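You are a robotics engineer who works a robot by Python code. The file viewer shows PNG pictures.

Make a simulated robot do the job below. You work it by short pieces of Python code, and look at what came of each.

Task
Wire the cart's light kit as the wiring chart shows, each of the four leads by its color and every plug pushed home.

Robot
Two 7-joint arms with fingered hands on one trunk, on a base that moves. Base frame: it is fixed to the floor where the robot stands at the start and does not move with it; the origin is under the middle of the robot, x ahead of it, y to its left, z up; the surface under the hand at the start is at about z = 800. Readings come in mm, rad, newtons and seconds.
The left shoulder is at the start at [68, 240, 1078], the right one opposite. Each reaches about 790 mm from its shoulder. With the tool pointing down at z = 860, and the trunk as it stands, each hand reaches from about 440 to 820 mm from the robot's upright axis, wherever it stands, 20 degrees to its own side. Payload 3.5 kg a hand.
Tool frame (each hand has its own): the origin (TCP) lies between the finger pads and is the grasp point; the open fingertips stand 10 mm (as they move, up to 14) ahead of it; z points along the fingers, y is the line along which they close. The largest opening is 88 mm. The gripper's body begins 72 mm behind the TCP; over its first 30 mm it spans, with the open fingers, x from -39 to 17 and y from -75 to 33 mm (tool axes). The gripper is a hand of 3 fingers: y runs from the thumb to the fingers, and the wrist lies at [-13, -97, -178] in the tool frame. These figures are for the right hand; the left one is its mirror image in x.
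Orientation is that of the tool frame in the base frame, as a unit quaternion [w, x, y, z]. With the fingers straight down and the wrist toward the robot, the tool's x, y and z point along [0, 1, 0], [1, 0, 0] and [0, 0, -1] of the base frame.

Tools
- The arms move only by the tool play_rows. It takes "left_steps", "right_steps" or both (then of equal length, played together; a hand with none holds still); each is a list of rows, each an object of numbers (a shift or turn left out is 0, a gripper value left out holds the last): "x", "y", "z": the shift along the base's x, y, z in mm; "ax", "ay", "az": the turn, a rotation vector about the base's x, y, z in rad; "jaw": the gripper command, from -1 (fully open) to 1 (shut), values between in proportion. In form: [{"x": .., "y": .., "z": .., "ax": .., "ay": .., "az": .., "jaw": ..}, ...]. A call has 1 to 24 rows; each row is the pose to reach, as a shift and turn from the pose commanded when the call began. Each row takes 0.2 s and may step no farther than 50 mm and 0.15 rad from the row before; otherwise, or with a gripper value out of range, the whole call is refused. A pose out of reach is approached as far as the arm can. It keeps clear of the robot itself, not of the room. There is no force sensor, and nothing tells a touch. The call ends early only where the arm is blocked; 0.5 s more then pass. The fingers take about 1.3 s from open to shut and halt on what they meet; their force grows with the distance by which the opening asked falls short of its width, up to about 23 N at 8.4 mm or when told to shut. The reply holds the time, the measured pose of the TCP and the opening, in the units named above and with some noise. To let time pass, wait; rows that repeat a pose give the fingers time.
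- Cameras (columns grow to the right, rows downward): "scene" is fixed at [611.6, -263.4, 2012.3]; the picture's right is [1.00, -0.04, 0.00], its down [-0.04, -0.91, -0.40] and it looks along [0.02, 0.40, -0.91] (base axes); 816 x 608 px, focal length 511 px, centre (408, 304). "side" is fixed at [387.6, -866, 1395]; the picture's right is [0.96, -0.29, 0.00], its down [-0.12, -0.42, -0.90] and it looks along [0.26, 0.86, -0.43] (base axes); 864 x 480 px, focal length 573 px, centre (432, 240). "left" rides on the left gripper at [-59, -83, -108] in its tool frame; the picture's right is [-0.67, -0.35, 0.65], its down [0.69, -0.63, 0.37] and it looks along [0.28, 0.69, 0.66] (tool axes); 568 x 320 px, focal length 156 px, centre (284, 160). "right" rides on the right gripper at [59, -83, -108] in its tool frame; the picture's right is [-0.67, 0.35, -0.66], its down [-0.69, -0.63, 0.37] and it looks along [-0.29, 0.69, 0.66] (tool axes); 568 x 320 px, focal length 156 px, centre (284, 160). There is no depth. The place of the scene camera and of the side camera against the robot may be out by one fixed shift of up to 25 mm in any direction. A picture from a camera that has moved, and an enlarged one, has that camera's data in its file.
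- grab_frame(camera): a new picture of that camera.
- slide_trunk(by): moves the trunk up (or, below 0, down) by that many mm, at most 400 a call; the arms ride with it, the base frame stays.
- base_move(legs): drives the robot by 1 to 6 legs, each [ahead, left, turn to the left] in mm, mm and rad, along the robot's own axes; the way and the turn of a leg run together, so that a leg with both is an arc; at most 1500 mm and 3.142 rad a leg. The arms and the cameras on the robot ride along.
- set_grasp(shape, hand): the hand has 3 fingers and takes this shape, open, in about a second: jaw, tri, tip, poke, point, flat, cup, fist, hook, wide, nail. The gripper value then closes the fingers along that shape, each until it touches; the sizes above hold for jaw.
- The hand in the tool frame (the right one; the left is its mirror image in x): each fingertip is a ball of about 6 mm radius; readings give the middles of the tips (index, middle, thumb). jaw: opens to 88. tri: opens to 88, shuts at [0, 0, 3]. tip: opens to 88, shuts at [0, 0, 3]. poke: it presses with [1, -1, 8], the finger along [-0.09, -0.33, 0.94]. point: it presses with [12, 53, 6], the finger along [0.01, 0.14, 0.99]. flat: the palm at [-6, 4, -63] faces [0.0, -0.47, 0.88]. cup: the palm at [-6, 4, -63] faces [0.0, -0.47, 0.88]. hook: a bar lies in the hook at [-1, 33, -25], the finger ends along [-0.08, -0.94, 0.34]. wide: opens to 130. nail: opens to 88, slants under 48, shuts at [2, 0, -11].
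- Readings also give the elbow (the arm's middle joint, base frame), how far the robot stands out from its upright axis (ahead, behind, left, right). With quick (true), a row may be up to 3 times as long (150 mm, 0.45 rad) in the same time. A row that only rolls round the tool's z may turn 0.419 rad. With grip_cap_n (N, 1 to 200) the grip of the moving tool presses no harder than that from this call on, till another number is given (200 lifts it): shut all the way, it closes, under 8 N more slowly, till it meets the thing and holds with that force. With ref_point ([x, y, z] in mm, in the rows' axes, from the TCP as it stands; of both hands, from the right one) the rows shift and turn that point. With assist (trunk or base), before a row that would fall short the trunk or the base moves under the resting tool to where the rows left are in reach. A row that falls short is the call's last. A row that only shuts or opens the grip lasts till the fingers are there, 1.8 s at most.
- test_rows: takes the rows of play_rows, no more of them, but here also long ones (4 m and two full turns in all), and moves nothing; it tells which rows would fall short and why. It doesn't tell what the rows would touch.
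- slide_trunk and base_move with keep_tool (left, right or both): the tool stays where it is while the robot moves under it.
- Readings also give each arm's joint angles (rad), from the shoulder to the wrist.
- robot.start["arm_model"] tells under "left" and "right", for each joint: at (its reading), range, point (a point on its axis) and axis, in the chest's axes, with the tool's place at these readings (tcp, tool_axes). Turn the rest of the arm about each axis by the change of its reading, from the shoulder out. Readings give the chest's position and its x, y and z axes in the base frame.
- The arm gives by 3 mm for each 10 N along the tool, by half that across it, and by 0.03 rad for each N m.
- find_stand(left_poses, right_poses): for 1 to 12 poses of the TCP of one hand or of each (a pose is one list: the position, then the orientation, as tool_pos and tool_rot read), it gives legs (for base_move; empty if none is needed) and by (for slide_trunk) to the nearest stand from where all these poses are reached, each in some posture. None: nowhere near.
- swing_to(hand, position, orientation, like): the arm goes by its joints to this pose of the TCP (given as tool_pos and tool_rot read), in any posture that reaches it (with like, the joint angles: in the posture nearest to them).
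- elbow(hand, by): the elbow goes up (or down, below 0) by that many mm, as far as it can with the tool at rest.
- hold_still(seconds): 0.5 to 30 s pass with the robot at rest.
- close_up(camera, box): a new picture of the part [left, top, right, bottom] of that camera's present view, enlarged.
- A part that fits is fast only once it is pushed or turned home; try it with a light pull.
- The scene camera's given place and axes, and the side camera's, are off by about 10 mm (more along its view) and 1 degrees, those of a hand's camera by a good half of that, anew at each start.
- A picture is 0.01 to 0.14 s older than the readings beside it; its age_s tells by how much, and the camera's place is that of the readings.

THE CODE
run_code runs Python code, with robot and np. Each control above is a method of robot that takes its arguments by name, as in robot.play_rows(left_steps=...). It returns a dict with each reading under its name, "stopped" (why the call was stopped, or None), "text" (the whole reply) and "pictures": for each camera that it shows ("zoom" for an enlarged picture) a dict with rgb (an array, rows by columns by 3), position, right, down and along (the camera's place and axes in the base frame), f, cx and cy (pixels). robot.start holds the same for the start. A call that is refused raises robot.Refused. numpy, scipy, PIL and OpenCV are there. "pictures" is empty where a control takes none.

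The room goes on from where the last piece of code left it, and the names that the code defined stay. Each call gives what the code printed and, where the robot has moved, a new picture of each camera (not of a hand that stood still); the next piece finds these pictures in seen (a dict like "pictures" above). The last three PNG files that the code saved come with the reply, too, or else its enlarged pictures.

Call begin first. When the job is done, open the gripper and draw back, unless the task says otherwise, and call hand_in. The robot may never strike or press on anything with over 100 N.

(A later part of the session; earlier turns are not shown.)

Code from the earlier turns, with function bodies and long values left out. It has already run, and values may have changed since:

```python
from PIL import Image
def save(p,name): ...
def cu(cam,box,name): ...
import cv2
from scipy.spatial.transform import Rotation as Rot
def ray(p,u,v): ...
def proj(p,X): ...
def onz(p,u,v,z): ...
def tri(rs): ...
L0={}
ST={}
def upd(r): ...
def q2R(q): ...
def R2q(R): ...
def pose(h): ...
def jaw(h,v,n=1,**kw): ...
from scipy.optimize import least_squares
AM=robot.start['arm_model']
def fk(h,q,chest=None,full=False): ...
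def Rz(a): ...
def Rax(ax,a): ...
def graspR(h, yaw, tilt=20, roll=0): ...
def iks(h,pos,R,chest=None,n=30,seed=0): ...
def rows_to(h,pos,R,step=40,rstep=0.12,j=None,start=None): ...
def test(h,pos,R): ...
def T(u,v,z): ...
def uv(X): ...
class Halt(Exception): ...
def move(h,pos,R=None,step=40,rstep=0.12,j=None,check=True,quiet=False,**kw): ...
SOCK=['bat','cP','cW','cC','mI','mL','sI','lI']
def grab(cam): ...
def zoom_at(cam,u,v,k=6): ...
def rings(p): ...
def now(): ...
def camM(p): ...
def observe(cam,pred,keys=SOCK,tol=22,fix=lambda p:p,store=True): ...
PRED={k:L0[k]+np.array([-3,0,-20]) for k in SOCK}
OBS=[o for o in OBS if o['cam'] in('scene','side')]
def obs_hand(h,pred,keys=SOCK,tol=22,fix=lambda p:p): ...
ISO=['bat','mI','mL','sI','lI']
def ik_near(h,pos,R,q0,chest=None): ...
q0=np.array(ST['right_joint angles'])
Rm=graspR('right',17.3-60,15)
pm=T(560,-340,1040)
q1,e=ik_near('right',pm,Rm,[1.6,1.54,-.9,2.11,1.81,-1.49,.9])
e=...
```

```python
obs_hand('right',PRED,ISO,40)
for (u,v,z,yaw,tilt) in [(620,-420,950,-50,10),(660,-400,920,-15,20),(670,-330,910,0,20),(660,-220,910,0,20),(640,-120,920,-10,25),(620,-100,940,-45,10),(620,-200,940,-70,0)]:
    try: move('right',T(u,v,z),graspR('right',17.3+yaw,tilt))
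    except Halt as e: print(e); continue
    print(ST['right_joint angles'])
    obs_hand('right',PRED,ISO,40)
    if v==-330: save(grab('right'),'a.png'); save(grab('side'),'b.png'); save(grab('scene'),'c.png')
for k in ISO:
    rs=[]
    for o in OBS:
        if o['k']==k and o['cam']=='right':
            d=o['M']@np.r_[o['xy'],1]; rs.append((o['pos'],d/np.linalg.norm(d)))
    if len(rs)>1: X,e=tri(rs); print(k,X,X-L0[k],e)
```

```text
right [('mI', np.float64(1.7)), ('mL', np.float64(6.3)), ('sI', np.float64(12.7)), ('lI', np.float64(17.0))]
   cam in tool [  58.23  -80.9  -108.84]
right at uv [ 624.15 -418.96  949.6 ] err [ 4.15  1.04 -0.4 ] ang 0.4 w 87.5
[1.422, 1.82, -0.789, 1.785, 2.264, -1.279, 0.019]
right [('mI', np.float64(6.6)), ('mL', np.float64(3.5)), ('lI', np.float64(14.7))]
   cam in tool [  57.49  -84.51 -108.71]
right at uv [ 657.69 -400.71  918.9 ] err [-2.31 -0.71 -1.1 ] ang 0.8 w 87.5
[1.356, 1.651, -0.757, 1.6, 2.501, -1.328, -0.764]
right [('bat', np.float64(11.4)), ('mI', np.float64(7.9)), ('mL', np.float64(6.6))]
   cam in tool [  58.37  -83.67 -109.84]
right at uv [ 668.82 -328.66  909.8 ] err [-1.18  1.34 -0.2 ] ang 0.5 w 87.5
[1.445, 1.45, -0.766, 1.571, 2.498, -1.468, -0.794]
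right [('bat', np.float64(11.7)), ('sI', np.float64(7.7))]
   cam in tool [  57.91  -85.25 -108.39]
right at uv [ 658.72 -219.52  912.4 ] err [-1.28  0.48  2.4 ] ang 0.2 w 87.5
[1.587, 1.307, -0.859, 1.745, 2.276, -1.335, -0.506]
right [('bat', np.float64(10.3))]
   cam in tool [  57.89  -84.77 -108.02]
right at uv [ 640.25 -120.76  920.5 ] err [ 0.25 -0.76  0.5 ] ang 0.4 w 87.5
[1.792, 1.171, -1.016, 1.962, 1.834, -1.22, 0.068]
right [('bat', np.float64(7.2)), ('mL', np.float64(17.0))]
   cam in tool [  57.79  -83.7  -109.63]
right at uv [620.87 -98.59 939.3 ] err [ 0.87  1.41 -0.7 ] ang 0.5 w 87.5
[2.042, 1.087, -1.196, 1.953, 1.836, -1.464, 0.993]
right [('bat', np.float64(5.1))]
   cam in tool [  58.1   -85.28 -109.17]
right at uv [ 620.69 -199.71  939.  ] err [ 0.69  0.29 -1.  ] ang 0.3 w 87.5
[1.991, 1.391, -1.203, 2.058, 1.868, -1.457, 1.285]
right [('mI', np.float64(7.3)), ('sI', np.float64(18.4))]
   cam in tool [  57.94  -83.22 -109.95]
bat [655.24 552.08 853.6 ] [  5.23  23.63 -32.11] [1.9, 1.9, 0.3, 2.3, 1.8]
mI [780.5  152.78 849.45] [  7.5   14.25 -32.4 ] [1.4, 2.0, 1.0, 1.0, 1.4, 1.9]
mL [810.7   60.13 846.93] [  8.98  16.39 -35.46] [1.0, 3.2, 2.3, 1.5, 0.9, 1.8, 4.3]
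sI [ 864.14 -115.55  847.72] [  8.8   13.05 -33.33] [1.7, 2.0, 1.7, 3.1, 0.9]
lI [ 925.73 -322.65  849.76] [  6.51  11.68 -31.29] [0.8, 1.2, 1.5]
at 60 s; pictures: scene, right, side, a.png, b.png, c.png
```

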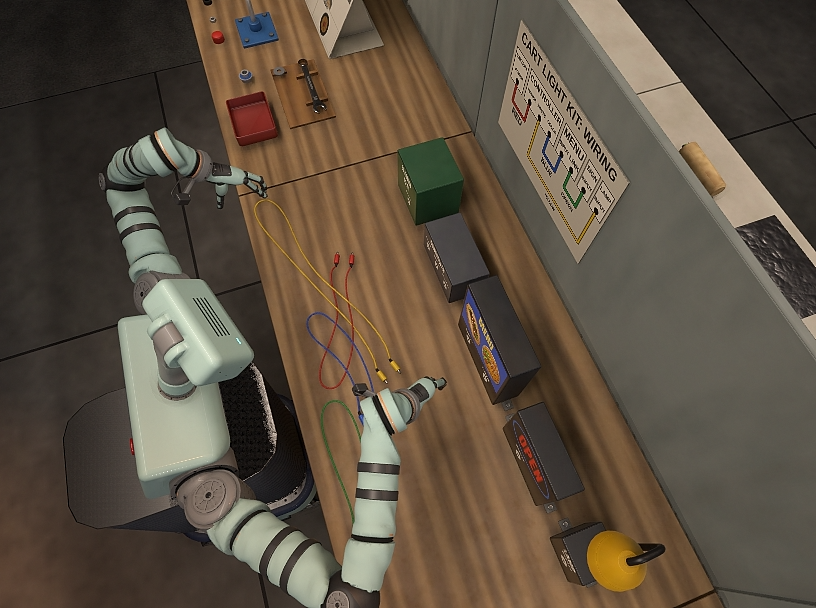

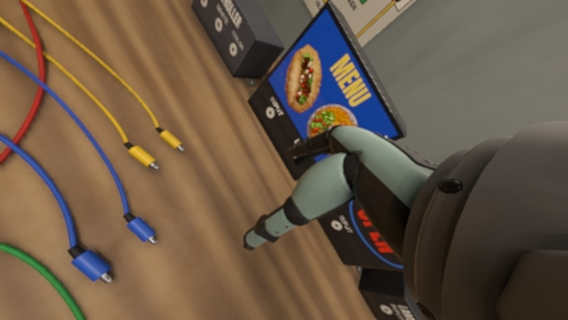

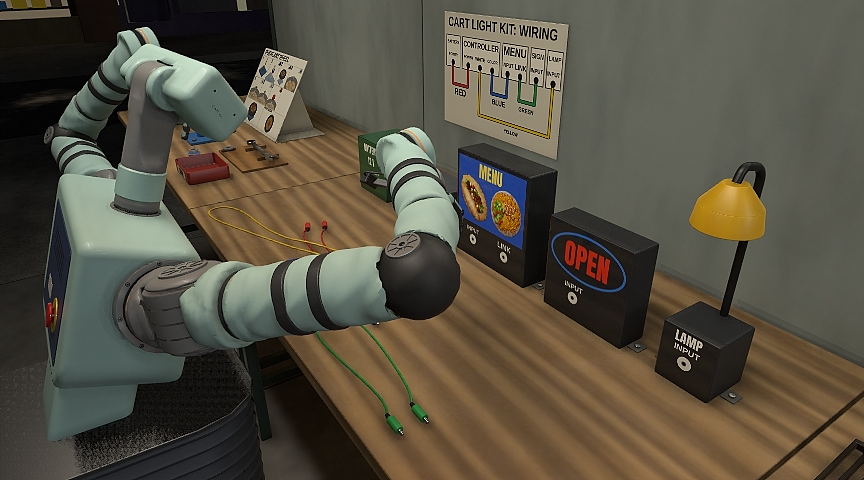

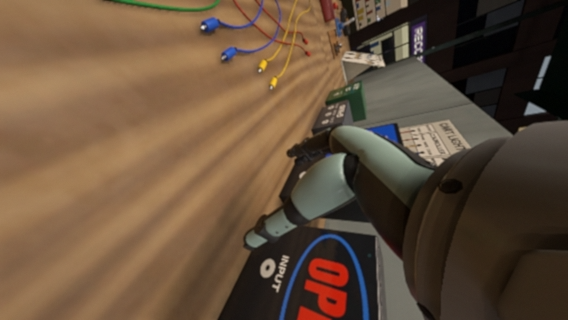

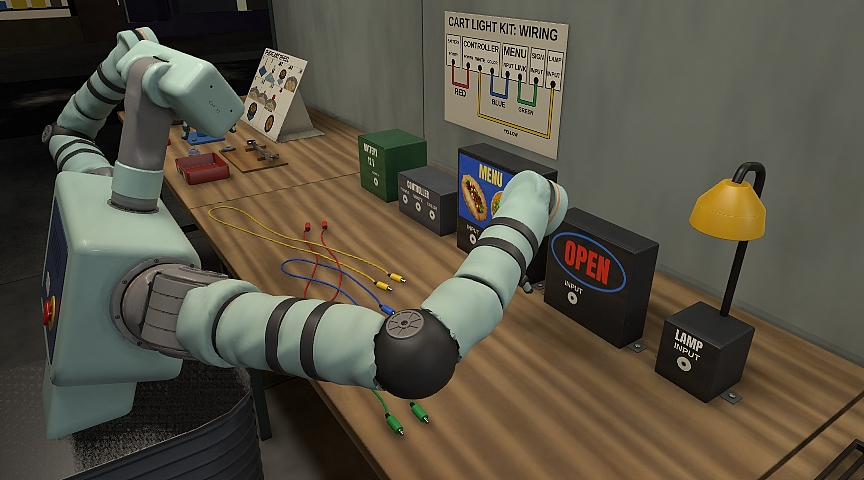

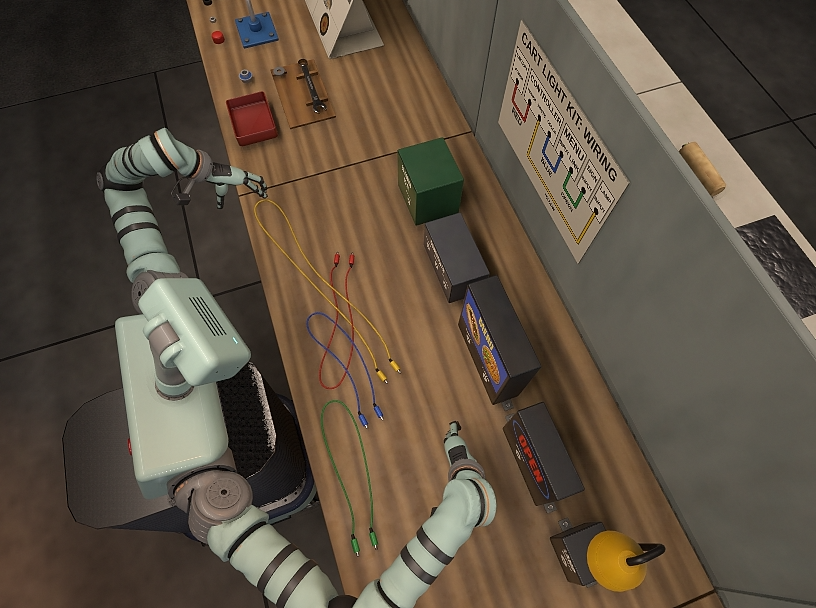

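```python
CAMS=['scene','side','right','left']
NOM={'right':(np.array([59,-83,-108.]),None),'left':(np.array([-59,-83,-108.]),None)}
def ba(obs,mode='cam',verbose=True,poseSig=0.0):
    keys=SOCK
    x0=np.r_[np.zeros(24),np.concatenate([L0[k]+np.array([7,15,-33]) for k in keys])]
    Mn={}
    for h in('right','left'):
        oo=[o for o in obs if o['cam']==h]
        if oo: Mn[h]=Rot.from_matrix([o['tR'].T@o['M'] for o in oo]).mean().as_matrix()
    def campose(o,x):
        i=CAMS.index(o['cam']); d=x[6*i:6*i+6]
        pos,M=o['pos'],o['M']
        if mode=='tool' and o['cam'] in Mn: pos=o['tp']+o['tR']@NOM[o['cam']][0]; M=o['tR']@Mn[o['cam']]
        return pos+M@d[:3],M@Rot.from_rotvec(d[3:]/1000).as_matrix()
    def res(x,raw=False):
        r=[]
        for o in obs:
            pos,M=campose(o,x); X=x[24+3*keys.index(o['k']):][:3]; c=M.T@(X-pos)
            e=(c[:2]/c[2]-o['xy'])*c[2]/np.sqrt(1+0.5*o['xy']@o['xy'])
            r.append(e if raw else e/(0.3 if o['cam'] in('scene','side') else 0.4+c[2]*0.0012))
        if raw: return np.array(r)
        pri=np.r_[x[0:3]/25,x[3:6]/17,x[6:9]/25,x[9:12]/17,x[12:15]/6,x[15:18]/10,x[18:21]/6,x[21:24]/10]
        Xs=x[24:].reshape(-1,3)
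        return np.r_[np.concatenate(r),pri,(Xs-x0[24:].reshape(-1,3)).ravel()/50]
    s=least_squares(res,x0,loss='soft_l1',f_scale=2)
    e=res(s.x,True)
    if verbose:
        for c in CAMS:
            m=[o['cam']==c for o in obs]
            if any(m): print(c,sum(m),'rms',np.sqrt((e[m]**2).mean()).round(2),'max',np.abs(e[m]).max().round(2),s.x[6*CAMS.index(c):][:6])
        for i,k in enumerate(keys): print(k,uv(s.x[24+3*i:27+3*i]))
    return s.x,e
PRED={k:L0[k]+np.array([7,16,-33]) for k in SOCK}
obs_hand('right',PRED,['cP','cW','cC'],15)
obs_hand('left',PRED,SOCK,20)
observe('side',L0)
x,e=ba(OBS,'cam'); x2,e2=ba(OBS,'tool')
```

```text
right [('cW', np.float64(0.2)), ('cC', np.float64(0.8))]
   cam in tool [  57.88  -83.14 -109.85]
left [('bat', np.float64(15.6)), ('cP', np.float64(9.3)), ('cW', np.float64(6.2)), ('cC', np.float64(6.2))]
   cam in tool [ -58.67  -84.63 -108.1 ]
side [('mI', np.float64(2.6)), ('mL', np.float64(2.5)), ('sI', np.float64(2.8)), ('lI', np.float64(2.6))]
scene 6 rms 0.03 max 0.06 [ 4.25  0.79 11.86  3.77  1.57  2.52]
side 7 rms 0.02 max 0.05 [-4.44 18.23  6.4  -5.87  2.29  6.11]
right 28 rms 0.44 max 1.14 [  1.66  -0.07  -1.4   -5.78 -12.69   0.  ]
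left 4 rms 0.32 max 0.68 [-0.94 -2.12  6.78 -2.96 -2.88 -5.44]
bat [796.11 343.41 843.31]
cP [793.89 191.04 843.64]
cW [793.42 130.89 844.28]
cC [792.98  71.07 844.71]
mI [792.6  -83.2  843.57]
mL [ 792.12 -183.35  843.34]
sI [ 791.27 -368.7   843.16]
lI [ 790.26 -589.27  842.99]
scene 6 rms 0.04 max 0.08 [ 3.78 -0.07  4.99  4.3   0.67  0.72]
side 7 rms 0.03 max 0.05 [ 2.28 16.06  8.13 -3.94 -3.79  1.92]
right 28 rms 0.57 max 1.84 [  7.73   2.09  -6.84   0.4  -12.79  -2.98]
left 4 rms 0.21 max 0.39 [-1.87 -3.2   6.79 -0.77 -4.11 -4.77]
bat [791.26 341.16 850.43]
cP [792.   191.31 849.1 ]
cW [791.77 131.44 849.08]
cC [791.62  71.69 849.03]
mI [791.13 -83.46 849.53]
mL [ 790.82 -183.8   849.65]
sI [ 789.98 -369.25  850.26]
lI [ 788.38 -589.29  851.67]
at 61 s; pictures: scene, side, 207_zoom.png, 208_zoom.png, 209_zoom.png
```

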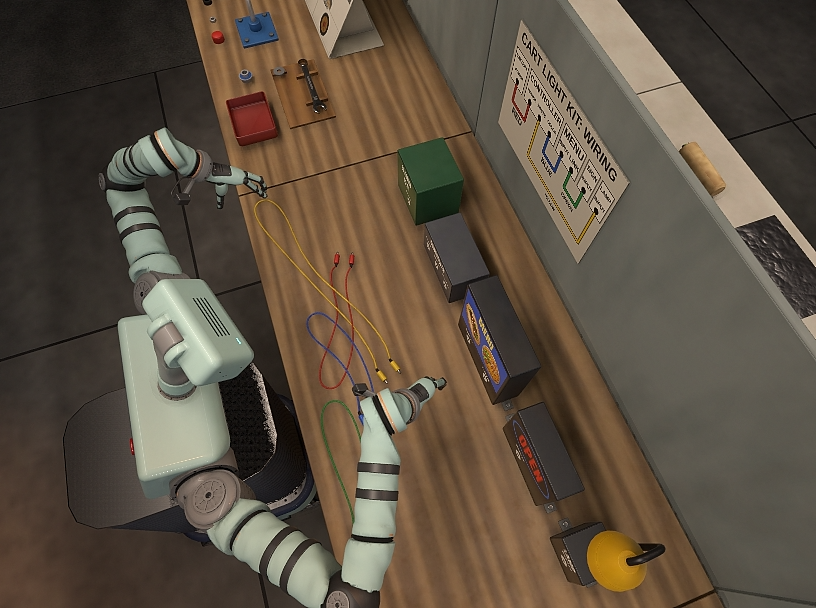

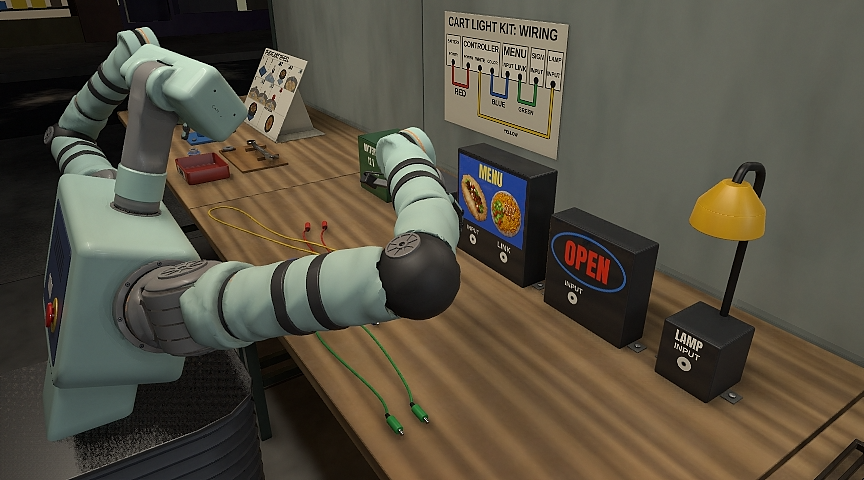

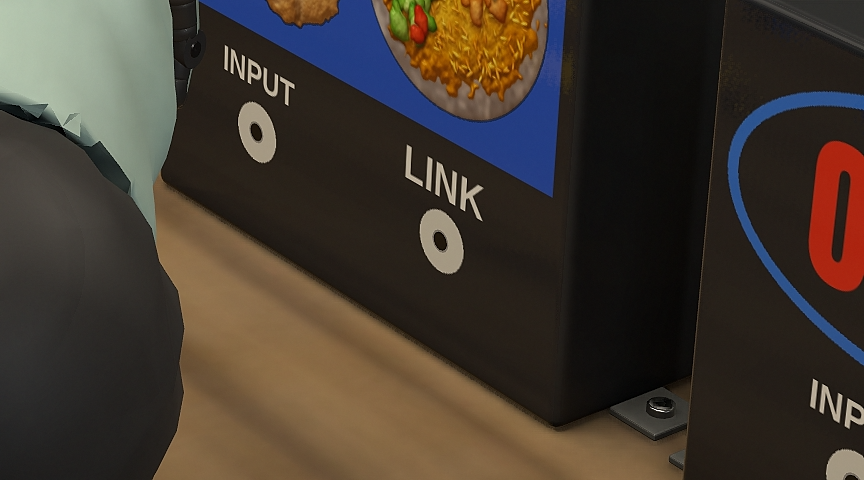

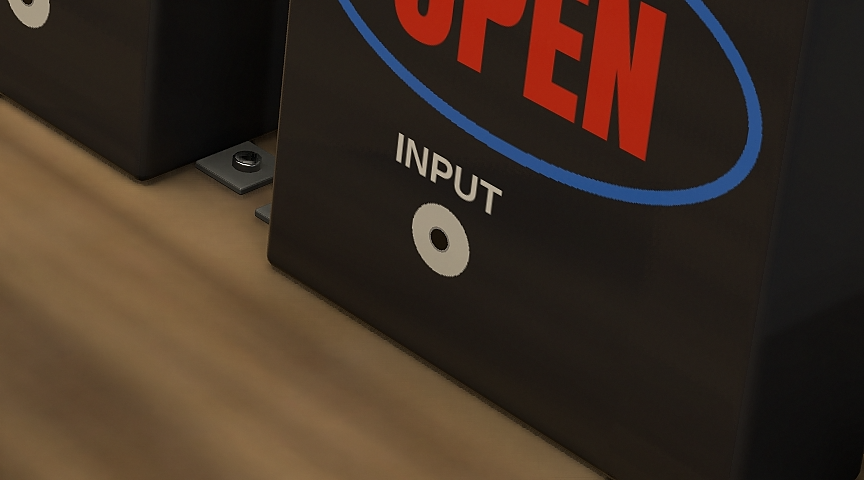

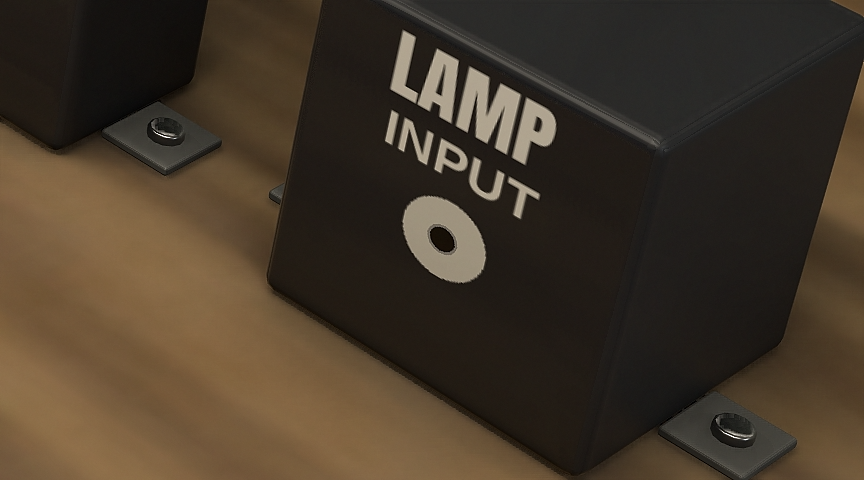

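```python
ch=(np.zeros(3),np.eye(3))
q=np.array([1.45,1.45,-0.77,1.57,2.5,-1.47,-0.79])
print(fk('right',q,ch))
print(fk('left',q,ch))
print(fk('left',q*np.array([1,1,-1,1,-1,-1,-1]),ch)[0])
for nm,pos,yaw,t in [('r1',T(565,250,810),68,20),('mid',T(560,300,1000),60,15),('cP',T(765,191,845),0,20),('bat',T(765,343,845),0,20)]:
    R=graspR('left',17.3+yaw,t); print(nm)
    for q in iks('left',np.array(pos),R,n=20): print('   ',q,'elbow',uv(fk('left',q,full=True)[2][3]))
print(ST['left_joint angles'])
```

```text
(array([ 521.81, -288.98,  112.24]), array([[-0.76,  0.  ,  0.65],
       [ 0.  ,  1.  , -0.  ],
       [-0.65, -0.  , -0.76]]))
(array([521.53, 285.57, 113.25]), array([[ 0.76,  0.  ,  0.65],
       [-0.  , -1.  ,  0.01],
       [ 0.65, -0.  , -0.76]]))
[142.69 577.06 511.09]
r1
    [ 1.74  1.74 -1.47  2.42  1.23 -1.25  1.22] elbow [ 300.07  468.99 1059.01]
    [-0.32  2.26  0.52  2.31 -2.45  0.92 -2.32] elbow [ 296.19  426.22 1131.31]
    [ 2.54 -0.32  2.38  2.41 -0.41 -1.44 -1.83] elbow [ 400.15  -23.31 1078.97]
    [ 0.68  0.86  0.05  2.38  1.52 -2.32  1.01] elbow [314.27 404.52 793.09]
    [ 1.58  1.73 -1.29  2.42 -2.6   1.28 -2.65] elbow [ 299.4   471.32 1050.19]
    [ 0.81  1.49 -0.36  2.39  1.39 -1.62  1.11] elbow [298.13 479.08 955.28]
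    [ 2.55 -0.32  2.39  2.41  1.9   1.43  0.48] elbow [ 400.15  -22.48 1081.2 ]
    [ 1.1  -0.3   0.73  2.4   1.54  2.76  0.72] elbow [370.1   78.58 760.87]
    [ 0.69  1.18 -0.11  2.38  1.46 -1.95  1.05] elbow [303.76 456.76 869.37]
mid
    [ 0.88  1.71  0.14  2.04 -2.04  1.75  2.73] elbow [ 269.12  483.06 1035.17]
    [ 2.51 -0.08  1.66  2.11 -0.62 -2.23 -1.25] elbow [ 430.5    37.86 1124.26]
    [ 0.22  1.91  0.66  2.   -1.82  1.48  2.81] elbow [ 236.96  475.38 1081.42]
    [ 0.09  1.91  0.78  1.99  2.18 -1.48  0.53] elbow [ 236.29  474.99 1082.29]
    [ 0.91  1.67  0.14  2.05  2.18 -1.82  0.71] elbow [ 277.63  482.8  1023.98]
    [ 0.83  2.21 -0.15  2.04  2.29 -1.12  0.3 ] elbow [ 201.96  444.48 1148.77]
    [ 1.    2.03 -0.19  2.05 -1.67  1.33  2.84] elbow [ 222.09  467.12 1108.35]
    [ 2.37 -0.08  1.52  2.11  0.83  2.48  0.15] elbow [ 448.89   44.4  1091.76]
    [ 2.76 -0.02  1.92  2.11 -0.96 -1.83 -1.49] elbow [ 389.74   40.55 1184.76]
    [ 1.76  1.95 -0.9   2.1  -1.8   1.44  2.83] elbow [ 233.55  475.23 1089.69]
cP
    [ 1.92  1.16 -1.59  1.15 -1.02  1.14  1.3 ] elbow [ 441.39  367.65 1043.52]
    [ 2.03  0.05  1.8   1.15  1.42  2.35 -0.07] elbow [492.36 108.49 998.59]
    [ 2.08  0.07  1.88  1.15 -0.1  -2.28 -1.54] elbow [ 491.88  108.3  1010.39]
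    [ 1.63  1.09 -1.01  1.14 -1.52  1.37  1.39] elbow [443.41 372.96 985.52]
    [ 1.5   1.   -0.71  1.13 -1.81  1.54  1.37] elbow [446.87 364.72 951.91]
    [ 2.33  1.   -2.45  1.13 -2.77 -1.   -1.71] elbow [ 448.16  315.73 1116.5 ]
    [ 1.36  0.68 -0.06  1.13  1.91 -2.04 -0.66] elbow [461.02 309.69 885.98]
    [ 1.75  0.07  1.26  1.15  0.87 -2.72 -0.9 ] elbow [491.28 132.74 927.26]
    [ 1.64  0.12  1.04  1.14  1.87  2.79 -0.  ] elbow [488.77 153.25 903.52]
bat
    [ 1.88  0.52  1.7   0.69  1.49  2.42 -0.12] elbow [496.88 255.64 992.84]
    [ 1.91  0.53  1.8   0.69  0.04 -2.37 -1.48] elbow [ 496.9   254.73 1001.19]
    [ 1.65  1.15 -1.07  0.68 -1.47  1.7   0.81] elbow [435.12 383.42 996.03]
    [ 1.54  1.08 -0.66  0.68 -1.85  1.84  0.8 ] elbow [438.96 378.17 972.39]
    [ 2.08  1.11 -2.3   0.68 -2.68 -1.51 -1.68] elbow [ 443.97  358.37 1059.75]
    [ 1.46  0.89 -0.03  0.67  2.03 -2.14 -1.02] elbow [452.7  353.34 941.  ]
    [ 1.48  0.77  0.34  0.67  1.77 -2.34 -0.95] elbow [464.46 329.92 931.89]
    [ 1.5   1.03 -0.47  0.67  2.33 -1.92 -1.13] elbow [442.04 373.01 961.79]
    [ 1.86  1.18 -1.66  0.69 -0.96  1.56  0.74] elbow [ 435.71  378.51 1029.66]
[-0.583, 1.546, 1.92, 2.218, 2.684, -2.176, 1.401]
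at 61 s; pictures: none, as the robot has not moved
```

```python
move('right',T(600,-380,960),graspR('right',17.3-70,10))
observe('side',L0); observe('scene',L0)
q0=np.array(ST['left_joint angles'])
Rm=graspR('left',17.3+60,15); pm=T(560,300,1020)
q1,e=ik_near('left',pm,Rm,[1.4,1.8,-.5,2.05,2.1,-1.5,.6]); print(q1,e)
for s in np.linspace(0,1,6):
    p,R,P=fk('left',q0+(q1-q0)*s,full=True); print(uv(p),uv(P[6]),uv(P[3]))
r=upd(robot.swing_to(hand='left',position=[float(x) for x in pm],orientation=R2q(Rm),like=[float(x) for x in q1])); print(r['stopped'],ST['left_joint angles'])
obs_hand('left',PRED,SOCK,20)
save(grab('left'),'a.png')
```

```text
right at uv [ 600.59 -382.61  962.7 ] err [ 0.59 -2.61  2.7 ] ang 0.3 w 87.5
side [('bat', np.float64(1.1)), ('sI', np.float64(2.8)), ('lI', np.float64(2.6))]
scene [('cP', np.float64(1.3)), ('cW', np.float64(1.5)), ('cC', np.float64(1.8)), ('mI', np.float64(1.9)), ('mL', np.float64(2.1)), ('sI', np.float64(1.9))]
[ 1.42  1.93 -0.49  2.03  2.25 -1.54  0.54] 0.00045136110598122586
[ 389.16  335.97 1047.52] [ 325.34  348.73 1181.44] [ 136.16  493.43 1032.26]
[ 432.41  308.81 1026.7 ] [ 375.47  338.64 1161.01] [ 184.19  496.81 1019.6 ]
[ 471.86  281.16 1015.19] [ 419.97  315.71 1150.42] [ 224.4   491.92 1027.42]
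[ 506.5   266.06 1010.98] [ 454.52  296.24 1147.22] [ 248.26  483.5  1048.25]
[ 536.52  271.92 1013.36] [ 479.02  293.32 1149.04] [ 252.88  476.14 1072.02]
[ 560.  300. 1020.] [ 493.58  312.5  1152.68] [ 240.98  472.95 1088.74]
None [1.248, 1.916, -0.309, 2.03, 2.248, -1.552, 0.55]
left [('cP', np.float64(13.3)), ('cW', np.float64(9.5)), ('cC', np.float64(8.2)), ('mI', np.float64(9.1))]
   cam in tool [ -58.92  -83.69 -107.64]
at 67 s; pictures: scene, right, left, side, a.png
```

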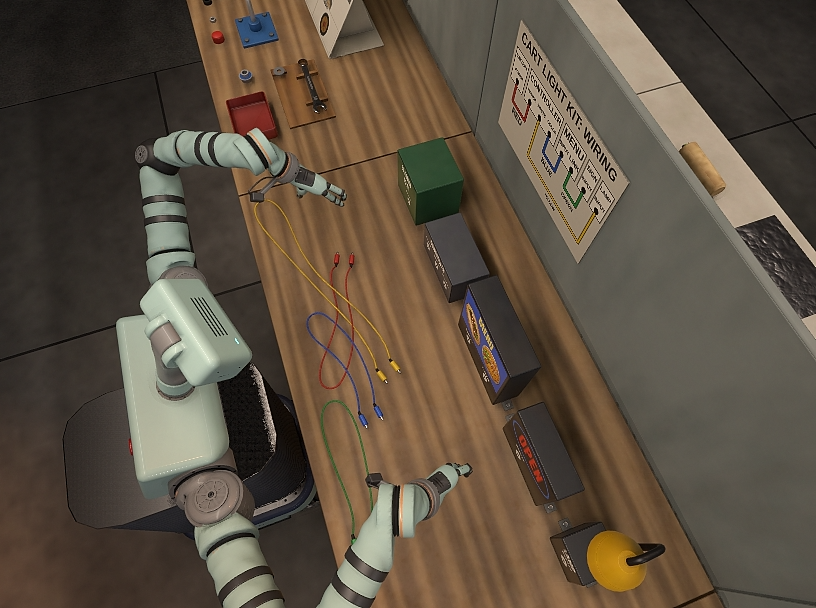

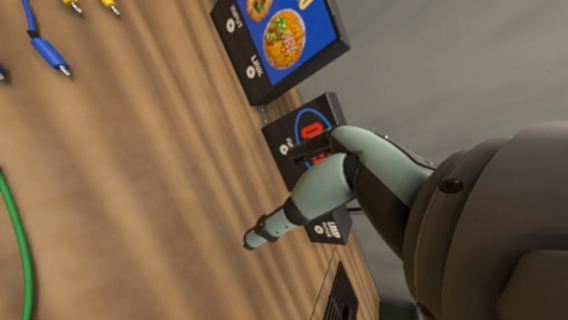

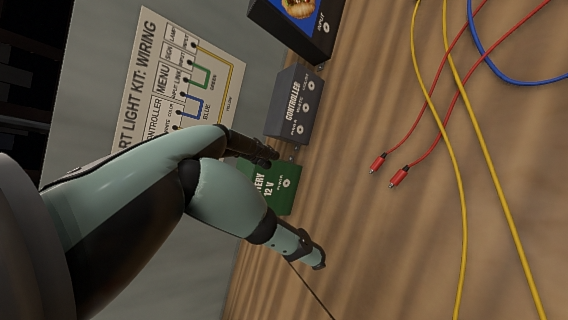

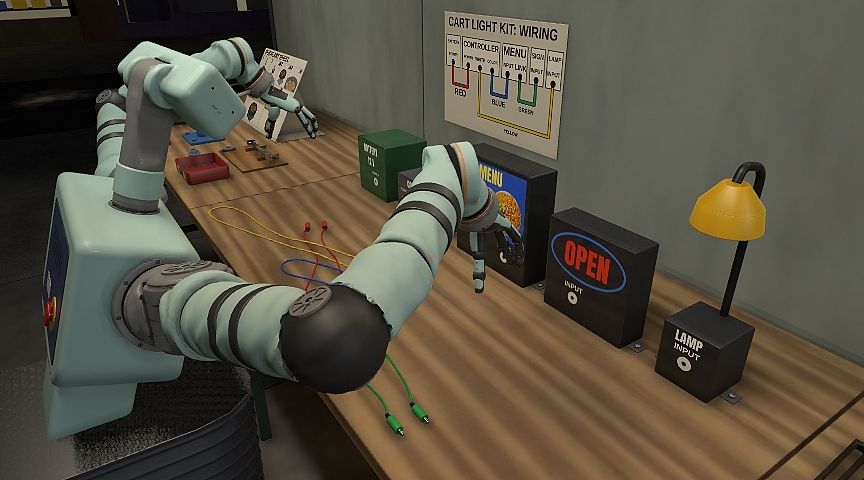

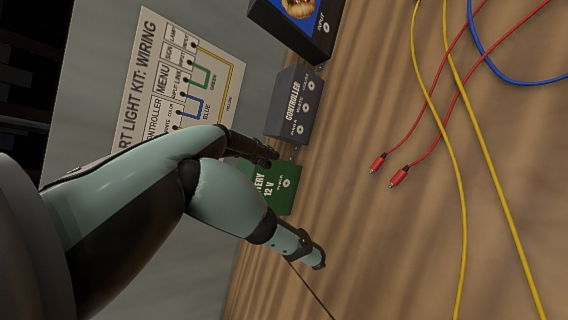

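```python
def leanR(h,yaw,lean,tilt=0):
    # start-like pose (fingers side toward yaw), fingers swung forward by lean
    R=graspR(h,17.3+yaw+(90 if h=='left' else -90),tilt)
    return Rax(R[:,0],-lean)@R
print(leanR('left',0,30))
for (u,v,z,yaw,lean,tilt) in [(640,280,930,0,0,0),(660,200,900,10,25,0),(680,120,890,-20,40,10),(660,300,900,-50,20,20),(650,150,900,-70,0,25),(640,60,950,-20,-15,0),(660,20,900,-10,30,-10)]:
    try: move('left',T(u,v,z),leanR('left',yaw,lean,tilt))
    except Halt as e: print(e); continue
    print(ST['left_joint angles'],uv(np.array(ST['left_elbow'])))
    obs_hand('left',PRED,SOCK,20)
move('left',T(580,250,960),leanR('left',-20,0))
for (u,v,z,yaw,lean,tilt) in [(660,-380,900,0,35,0),(680,-250,890,20,45,10),(660,-160,900,0,30,-10)]:
    try: move('right',T(u,v,z),leanR('right',yaw,lean,tilt))
    except Halt as e: print(e); continue
    print(ST['right_joint angles'],uv(np.array(ST['right_elbow'])))
    obs_hand('right',PRED,SOCK,20)
x,e=ba(OBS,'cam'); x2,e2=ba(OBS,'tool')
save(grab('right'),'a.png')
```

```text
[[-0.3   0.83  0.48]
 [ 0.95  0.26  0.15]
 [-0.    0.5  -0.87]]
left at uv [641.25 280.92 930.  ] err [1.25 0.92 0.  ] ang 0.6 w 87.7
[1.321, 1.553, -0.541, 1.937, 1.845, -1.672, 1.267] [ 328.63  464.28 1017.3 ]
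left [('cP', np.float64(10.1)), ('cW', np.float64(6.4)), ('cC', np.float64(6.0))]
   cam in tool [ -58.34  -83.75 -106.3 ]
left at uv [660.51 201.18 899.4 ] err [ 0.51  1.18 -0.6 ] ang 0.3 w 87.7
[1.285, 1.332, -0.681, 2.274, 1.145, -1.826, 1.904] [369.75 438.59 967.  ]
left [('cP', np.float64(11.8)), ('cW', np.float64(8.2)), ('cC', np.float64(7.2))]
   cam in tool [ -58.75  -82.86 -109.66]
left at uv [679.39 119.89 889.6 ] err [-0.61 -0.11 -0.4 ] ang 0.5 w 87.7
[1.168, 1.271, -0.735, 2.257, 0.571, -1.124, 1.377] [369.63 439.88 936.1 ]
left [('cW', np.float64(13.2)), ('cC', np.float64(10.8)), ('mI', np.float64(9.3)), ('mL', np.float64(11.4))]
   cam in tool [ -60.33  -83.33 -107.87]
left at uv [657.27 299.39 899.3 ] err [-2.73 -0.61 -0.7 ] ang 0.5 w 87.7
[1.304, 1.862, -0.986, 1.883, 2.457, -0.525, -0.866] [ 257.8   479.32 1064.1 ]
left [('cP', np.float64(15.4)), ('cW', np.float64(10.5)), ('cC', np.float64(9.0)), ('mI', np.float64(9.3)), ('mL', np.float64(11.0)), ('sI', np.float64(13.4))]
   cam in tool [ -60.33  -83.16 -107.41]
left at uv [651.35 147.58 898.9 ] err [ 1.35 -2.42 -1.1 ] ang 0.0 w 87.7
[1.745, 1.47, -1.126, 2.011, 1.847, -1.045, -0.045] [ 372.43  437.75 1045.9 ]
left [('cC', np.float64(9.9)), ('mI', np.float64(2.8)), ('mL', np.float64(4.0)), ('sI', np.float64(7.0)), ('lI', np.float64(9.9))]
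   cam in tool [ -58.75  -82.26 -109.16]
left at uv [641.33  62.62 949.6 ] err [ 1.33  2.62 -0.4 ] ang 0.2 w 87.7
[2.217, 1.08, -1.414, 1.672, 2.201, -1.641, 1.244] [ 440.99  331.04 1113.4 ]
left [('bat', np.float64(14.6)), ('mI', np.float64(3.7)), ('mL', np.float64(6.5))]
   cam in tool [ -60.11  -83.33 -109.14]
left at uv [661.05  20.34 903.6 ] err [1.05 0.34 3.6 ] ang 0.3 w 87.7
[1.925, 1.138, -1.41, 2.227, 0.901, -1.442, 2.197] [ 442.43  363.58 1050.1 ]
left [('bat', np.float64(16.7)), ('cP', np.float64(14.9)), ('cC', np.float64(11.0)), ('mI', np.float64(7.9)), ('mL', np.float64(10.5)), ('sI', np.float64(15.3))]
   cam in tool [ -61.34  -84.18 -108.76]
left at uv [577.63 248.15 961.7 ] err [-2.37 -1.85  1.7 ] ang 0.1 w 87.7
right at uv [ 659.31 -377.02  899.7 ] err [-0.69  2.98 -0.3 ] ang 0.4 w 87.5
[1.522, 1.878, -1.281, 2.272, 0.522, -0.843, 1.859] [ 255.82 -560.43 1067.8 ]
right [('mI', np.float64(3.5)), ('mL', np.float64(2.8)), ('sI', np.float64(2.4)), ('lI', np.float64(4.1))]
   cam in tool [  57.47  -82.92 -108.63]
right at uv [ 678.38 -250.57  889.  ] err [-1.62 -0.57 -1.  ] ang 0.6 w 87.5
[1.504, 1.588, -1.293, 2.276, 0.091, -0.857, 1.873] [ 333.63 -544.65 1025.7 ]
right [('cW', np.float64(1.9)), ('cC', np.float64(1.8)), ('mI', np.float64(1.3)), ('mL', np.float64(2.2)), ('sI', np.float64(2.2))]
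   cam in tool [  57.76  -82.83 -109.51]
right at uv [ 663.   -162.41  903.7 ] err [ 3.   -2.41  3.7 ] ang 0.3 w 87.5
[1.709, 1.206, -1.213, 2.272, 0.944, -1.644, 2.229] [ 425.3  -474.96 1018.5 ]
right [('cP', np.float64(4.1)), ('cW', np.float64(2.4)), ('cC', np.float64(2.2)), ('mI', np.float64(1.5)), ('mL', np.float64(1.7)), ('sI', np.float64(3.3))]
   cam in tool [  57.55  -83.56 -108.17]
scene 12 rms 0.05 max 0.09 [ 7.    8.96 13.21 10.41 -1.65  1.78]
side 10 rms 0.04 max 0.09 [-1.73 18.26 10.86 -5.23 -0.92  3.58]
right 43 rms 0.54 max 1.55 [  2.88   0.52  -2.03  -2.03 -14.58  -2.66]
left 38 rms 0.58 max 1.44 [ 1.25 -0.61 12.23  1.76 -4.87 -9.07]
bat [792.99 343.05 844.15]
cP [792.49 192.12 844.03]
cW [792.17 131.94 844.35]
cC [791.85  72.09 844.59]
mI [790.89 -82.93 844.97]
mL [ 790.42 -183.    845.06]
sI [ 789.72 -367.7   845.29]
lI [ 789.84 -586.85  845.02]
scene 12 rms 0.03 max 0.08 [ 6.43  6.27 12.44  8.2  -0.93  1.24]
side 10 rms 0.03 max 0.05 [ 0.03 20.04 10.05 -4.27 -1.98  4.58]
right 43 rms 0.76 max 2.27 [  3.7    3.33  -1.65   1.9  -14.37  -0.48]
left 38 rms 0.63 max 1.86 [ 1.05 -1.3  12.15 -0.14 -2.72 -7.45]
bat [793.18 343.04 844.04]
cP [792.76 191.86 843.94]
cW [792.47 131.81 844.13]
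cC [792.2   72.01 844.21]
mI [791.66 -82.77 843.97]
mL [ 791.37 -182.93  843.82]
sI [ 790.64 -368.    843.81]
lI [ 790.02 -587.87  843.87]
at 93 s; pictures: scene, right, left, side, a.png
```

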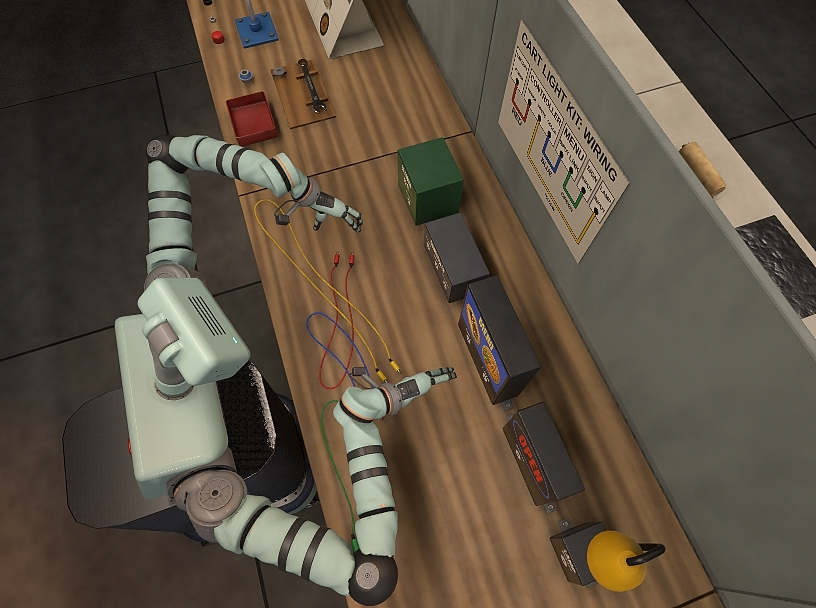

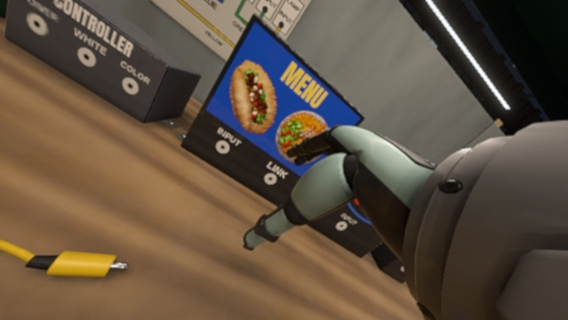

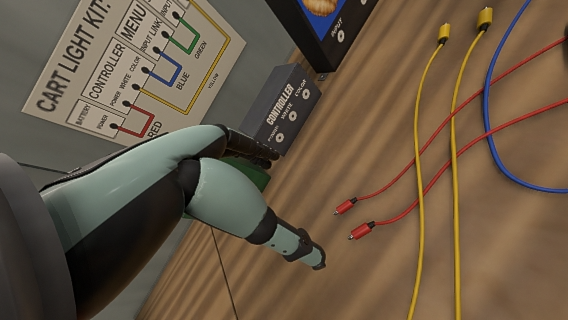

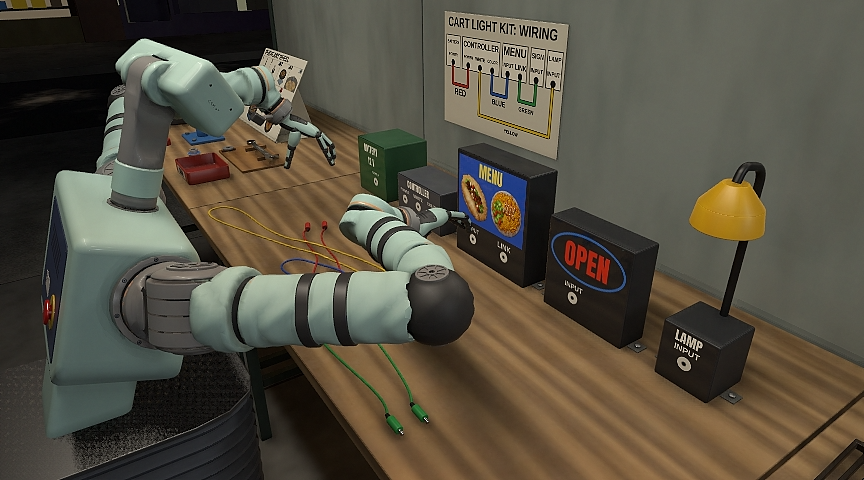

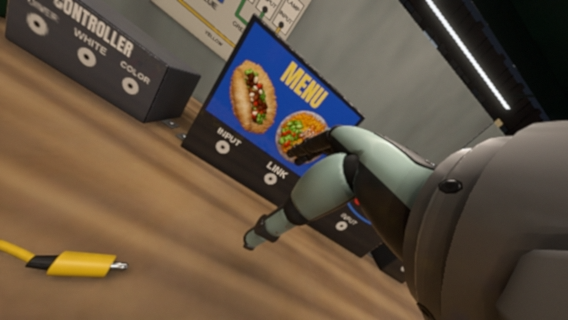

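```python
XC=(x[:24]+x2[:24])/2; XC[12:]=x[12:24]
SK={k:(x[24+3*i:27+3*i]+x2[24+3*i:27+3*i])/2 for i,k in enumerate(SOCK)}
XC[:12]=x[:12]
def fix(p):
    i=CAMS.index(p['cam']); d=XC[6*i:6*i+6]; M=camM(p); q=dict(p)
    q['position']=np.array(p['position'])+M@d[:3]; M2=M@Rot.from_rotvec(d[3:]/1000).as_matrix()
    q['right'],q['down'],q['along']=M2.T; return q
def look(cam,X,k=6):
    p=dict(grab(cam)); p['cam']=cam; u,v=proj(fix(p),X)
    return zoom_at(cam,u,v,k)
def cmask(p,col):
    im=cv2.GaussianBlur(np.asarray(p['rgb']).astype(np.float32),(0,0),0.9); r,g,b=im[...,0],im[...,1],im[...,2]
    if col=='g': m=(g-r>0.10*g+4)&(g-b>0.25*g+4)
    if col=='b': m=(b-r>0.2*b+6)&(b-g>0.15*b+4)
    if col=='r': m=(g<0.48*r)&(b<0.5*r)&(r>45)&(np.abs(g-b)<0.16*r)
    if col=='y': m=(b<0.30*r)&(g>0.62*r)&(r>70)
    return m.astype(np.uint8)
PR,PL=7.0,32.0
def circ(c,a,r,n=40):
    e1=np.cross(a,[0.01,0.02,1]); e1/=np.linalg.norm(e1); e2=np.cross(a,e1); t=np.linspace(0,2*np.pi,n,endpoint=False)
    return c+r*(np.outer(np.cos(t),e1)+np.outer(np.sin(t),e2))
def dirv(yaw,pit): return np.array([np.cos(yaw)*np.cos(pit),np.sin(yaw)*np.cos(pit),np.sin(pit)])
def hull(p,c,a,r,L):
    P=proj(p,np.r_[circ(c-a*L/2,a,r),circ(c+a*L/2,a,r)])
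    idx=cv2.convexHull(P.astype(np.float32),returnPoints=False)[:,0]; return P[idx]
def sdist(H,pts):
    E=np.roll(H,-1,0)-H; Ln=np.linalg.norm(E,axis=1); ok=Ln>1e-6; E=E[ok]/Ln[ok,None]; Hh=H[ok]
    N=np.stack([E[:,1],-E[:,0]],1); 
    if ((H.mean(0)-Hh)*N).sum()>0: N=-N
    return (pts@N.T-(Hh*N).sum(1)).max(1)
def blob(p,col,X,pf=None):
    m=cmask(p,col); pf=pf or fix(p); s=pf['f']/((X-pf['position'])@pf['along'])
    n,lab,st,cen=cv2.connectedComponentsWithStats(m); u=proj(pf,X); best=None
    dt=cv2.distanceTransform(m,cv2.DIST_L2,3)
    for i in range(1,n):
        if st[i,4]<25*s*s or dt[lab==i].max()<2.6*s: continue
        d=np.hypot(*(cen[i]-u))/s
        if d<25 and(best is None or d<best[0]): best=(d,i)
    if best is None: return None
    cs,_=cv2.findContours((lab==best[1]).astype(np.uint8),cv2.RETR_EXTERNAL,cv2.CHAIN_APPROX_NONE)
    c=max(cs,key=len)[:,0,:].astype(float); H,W=m.shape
    c=c[(c[:,0]>0)&(c[:,1]>0)&(c[:,0]<W-1)&(c[:,1]<H-1)]
    c=c[np.linspace(0,len(c)-1,min(len(c),150)).astype(int)]
    return c+0.5
def fitplug(views,c0,yaw0,pit0=0,free=(0,1,2,3,4),r=None,L=None):
    x0=np.r_[c0,yaw0,pit0,r or PR,L or PL]; free=list(free)
    def res(y):
        x=x0.copy(); x[free]=y; out=[]
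        for p,pts in views:
            s=p['f']/((x[:3]-p['position'])@p['along'])
            out.append((sdist(hull(p,x[:3],dirv(x[3],x[4]),x[5],x[6]),pts)+0.5)/s)
        return np.concatenate(out)
    sc=np.array([1,1,1,.05,.05,1,1])[free]
    s=least_squares(res,x0[free],x_scale=sc,loss='soft_l1',f_scale=0.5,diff_step=None)
    s=least_squares(res,s.x,x_scale=sc,loss='cauchy',f_scale=0.25)
    x=x0.copy(); x[free]=s.x; return x,float(np.median(np.abs(s.fun)))
PINL,PINR=13.0,2.75
def draw(p,x=None,pts=None,marks=(),gain=1.0):
    im=np.ascontiguousarray(np.clip(np.asarray(p['rgb']).astype(float)*gain,0,255).astype(np.uint8))
    def pl(H,col): cv2.polylines(im,[np.round((H-0.5)*16).astype(np.int32)],True,col,1,cv2.LINE_AA,4)
    if x is not None:
        a=dirv(x[3],x[4]); pl(hull(p,x[:3],a,x[5],x[6]),(255,0,255)); pl(hull(p,x[:3]+a*(x[6]/2+PINL/2),a,PINR,PINL),(0,255,255))
    if pts is not None:
        for q in pts: cv2.circle(im,(int(q[0]),int(q[1])),1,(255,255,255),-1)
    for X,r in marks:
        u=proj(p,X); s=p['f']/((X-p['position'])@p['along']); cv2.circle(im,(int(round((u[0]-.5)*16)),int(round((u[1]-.5)*16))),int(r*s*16),(255,128,0),1,cv2.LINE_AA,4)
    return im
def crop(im,p,X,half=45,size=400):
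    u=proj(p,X); s=p['f']/((X-p['position'])@p['along']); k=size/(2*half*s)
    M=np.array([[k,0,size/2-k*u[0]],[0,k,size/2-k*u[1]]]); return cv2.warpAffine(im,M,(size,size),flags=cv2.INTER_CUBIC)
def sheet(ims,name,cols=3):
    while len(ims)%cols: ims=ims+[np.zeros_like(ims[0])]
    Image.fromarray(np.vstack([np.hstack(ims[i:i+cols]) for i in range(0,len(ims),cols)])).save(name)
move('right',T(640,-380,960),graspR('right',17.3-80,10))
PY={'g1':-80,'g2':-80,'b1':-65,'b2':-62,'y1':-56,'y2':-56,'r1':82,'r2':82}
PLG={};ims=[];FV={}
for k in PY:
    c0=L0[k]+np.array([8,18,0]); c0[2]=806.5; vs=[]
    for cam in ['scene','side']:
        z=look(cam,c0); pts=blob(z,k[0],c0)
        if pts is not None: vs.append((fix(z),pts)); FV[(k,cam)]=(z,pts)
    if not vs: print(k,'none'); continue
    xx,e=fitplug(vs,c0,np.radians(PY[k]),0,free=(0,1,2,3,5,6) if len(vs)>1 else (0,1,3)); PLG[k]=xx
    print(k,len(vs),uv(xx[:3]),np.degrees(xx[3])-17.3,xx[5:],e)
    for p,pts in vs: ims.append(crop(draw(p,xx,pts),p,xx[:3],35,300))
sheet(ims,'a.png',4)
```

```text
right at uv [ 638.38 -377.62  959.4 ] err [-1.62  2.38 -0.6 ] ang 0.2 w 87.5
g1 2 [ 397.88 -417.42  804.05] -182.1645419793045 [ 13.31 -10.64] 0.42093567254702136
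g2 1 [ 438.11 -416.02  806.5 ] -90.08526414079677 [ 7. 32.] 1.2021327658139607
b1 1 [ 493.84 -168.93  806.5 ] -84.17439782485641 [ 7. 32.] 0.7504372112692319
b2 1 [ 534.61 -169.07  806.5 ] -80.18984099289595 [ 7. 32.] 0.9139892349789513
y1 1 [569.9  -90.19 806.5 ] -72.49380567505072 [ 7. 32.] 1.056953745078593
y2 1 [607.9  -77.96 806.5 ] -73.64802122426137 [ 7. 32.] 1.0589865434180035
r1 2 [547.99 235.9  803.89] 66.33693683822099 [ 6.38 77.51] 0.4423133896600642
r2 2 [591.49 236.3  786.92] 160.41575383357372 [30.14  7.83] 1.0184123192276238
at 96 s; pictures: scene, right, side, a.png
```

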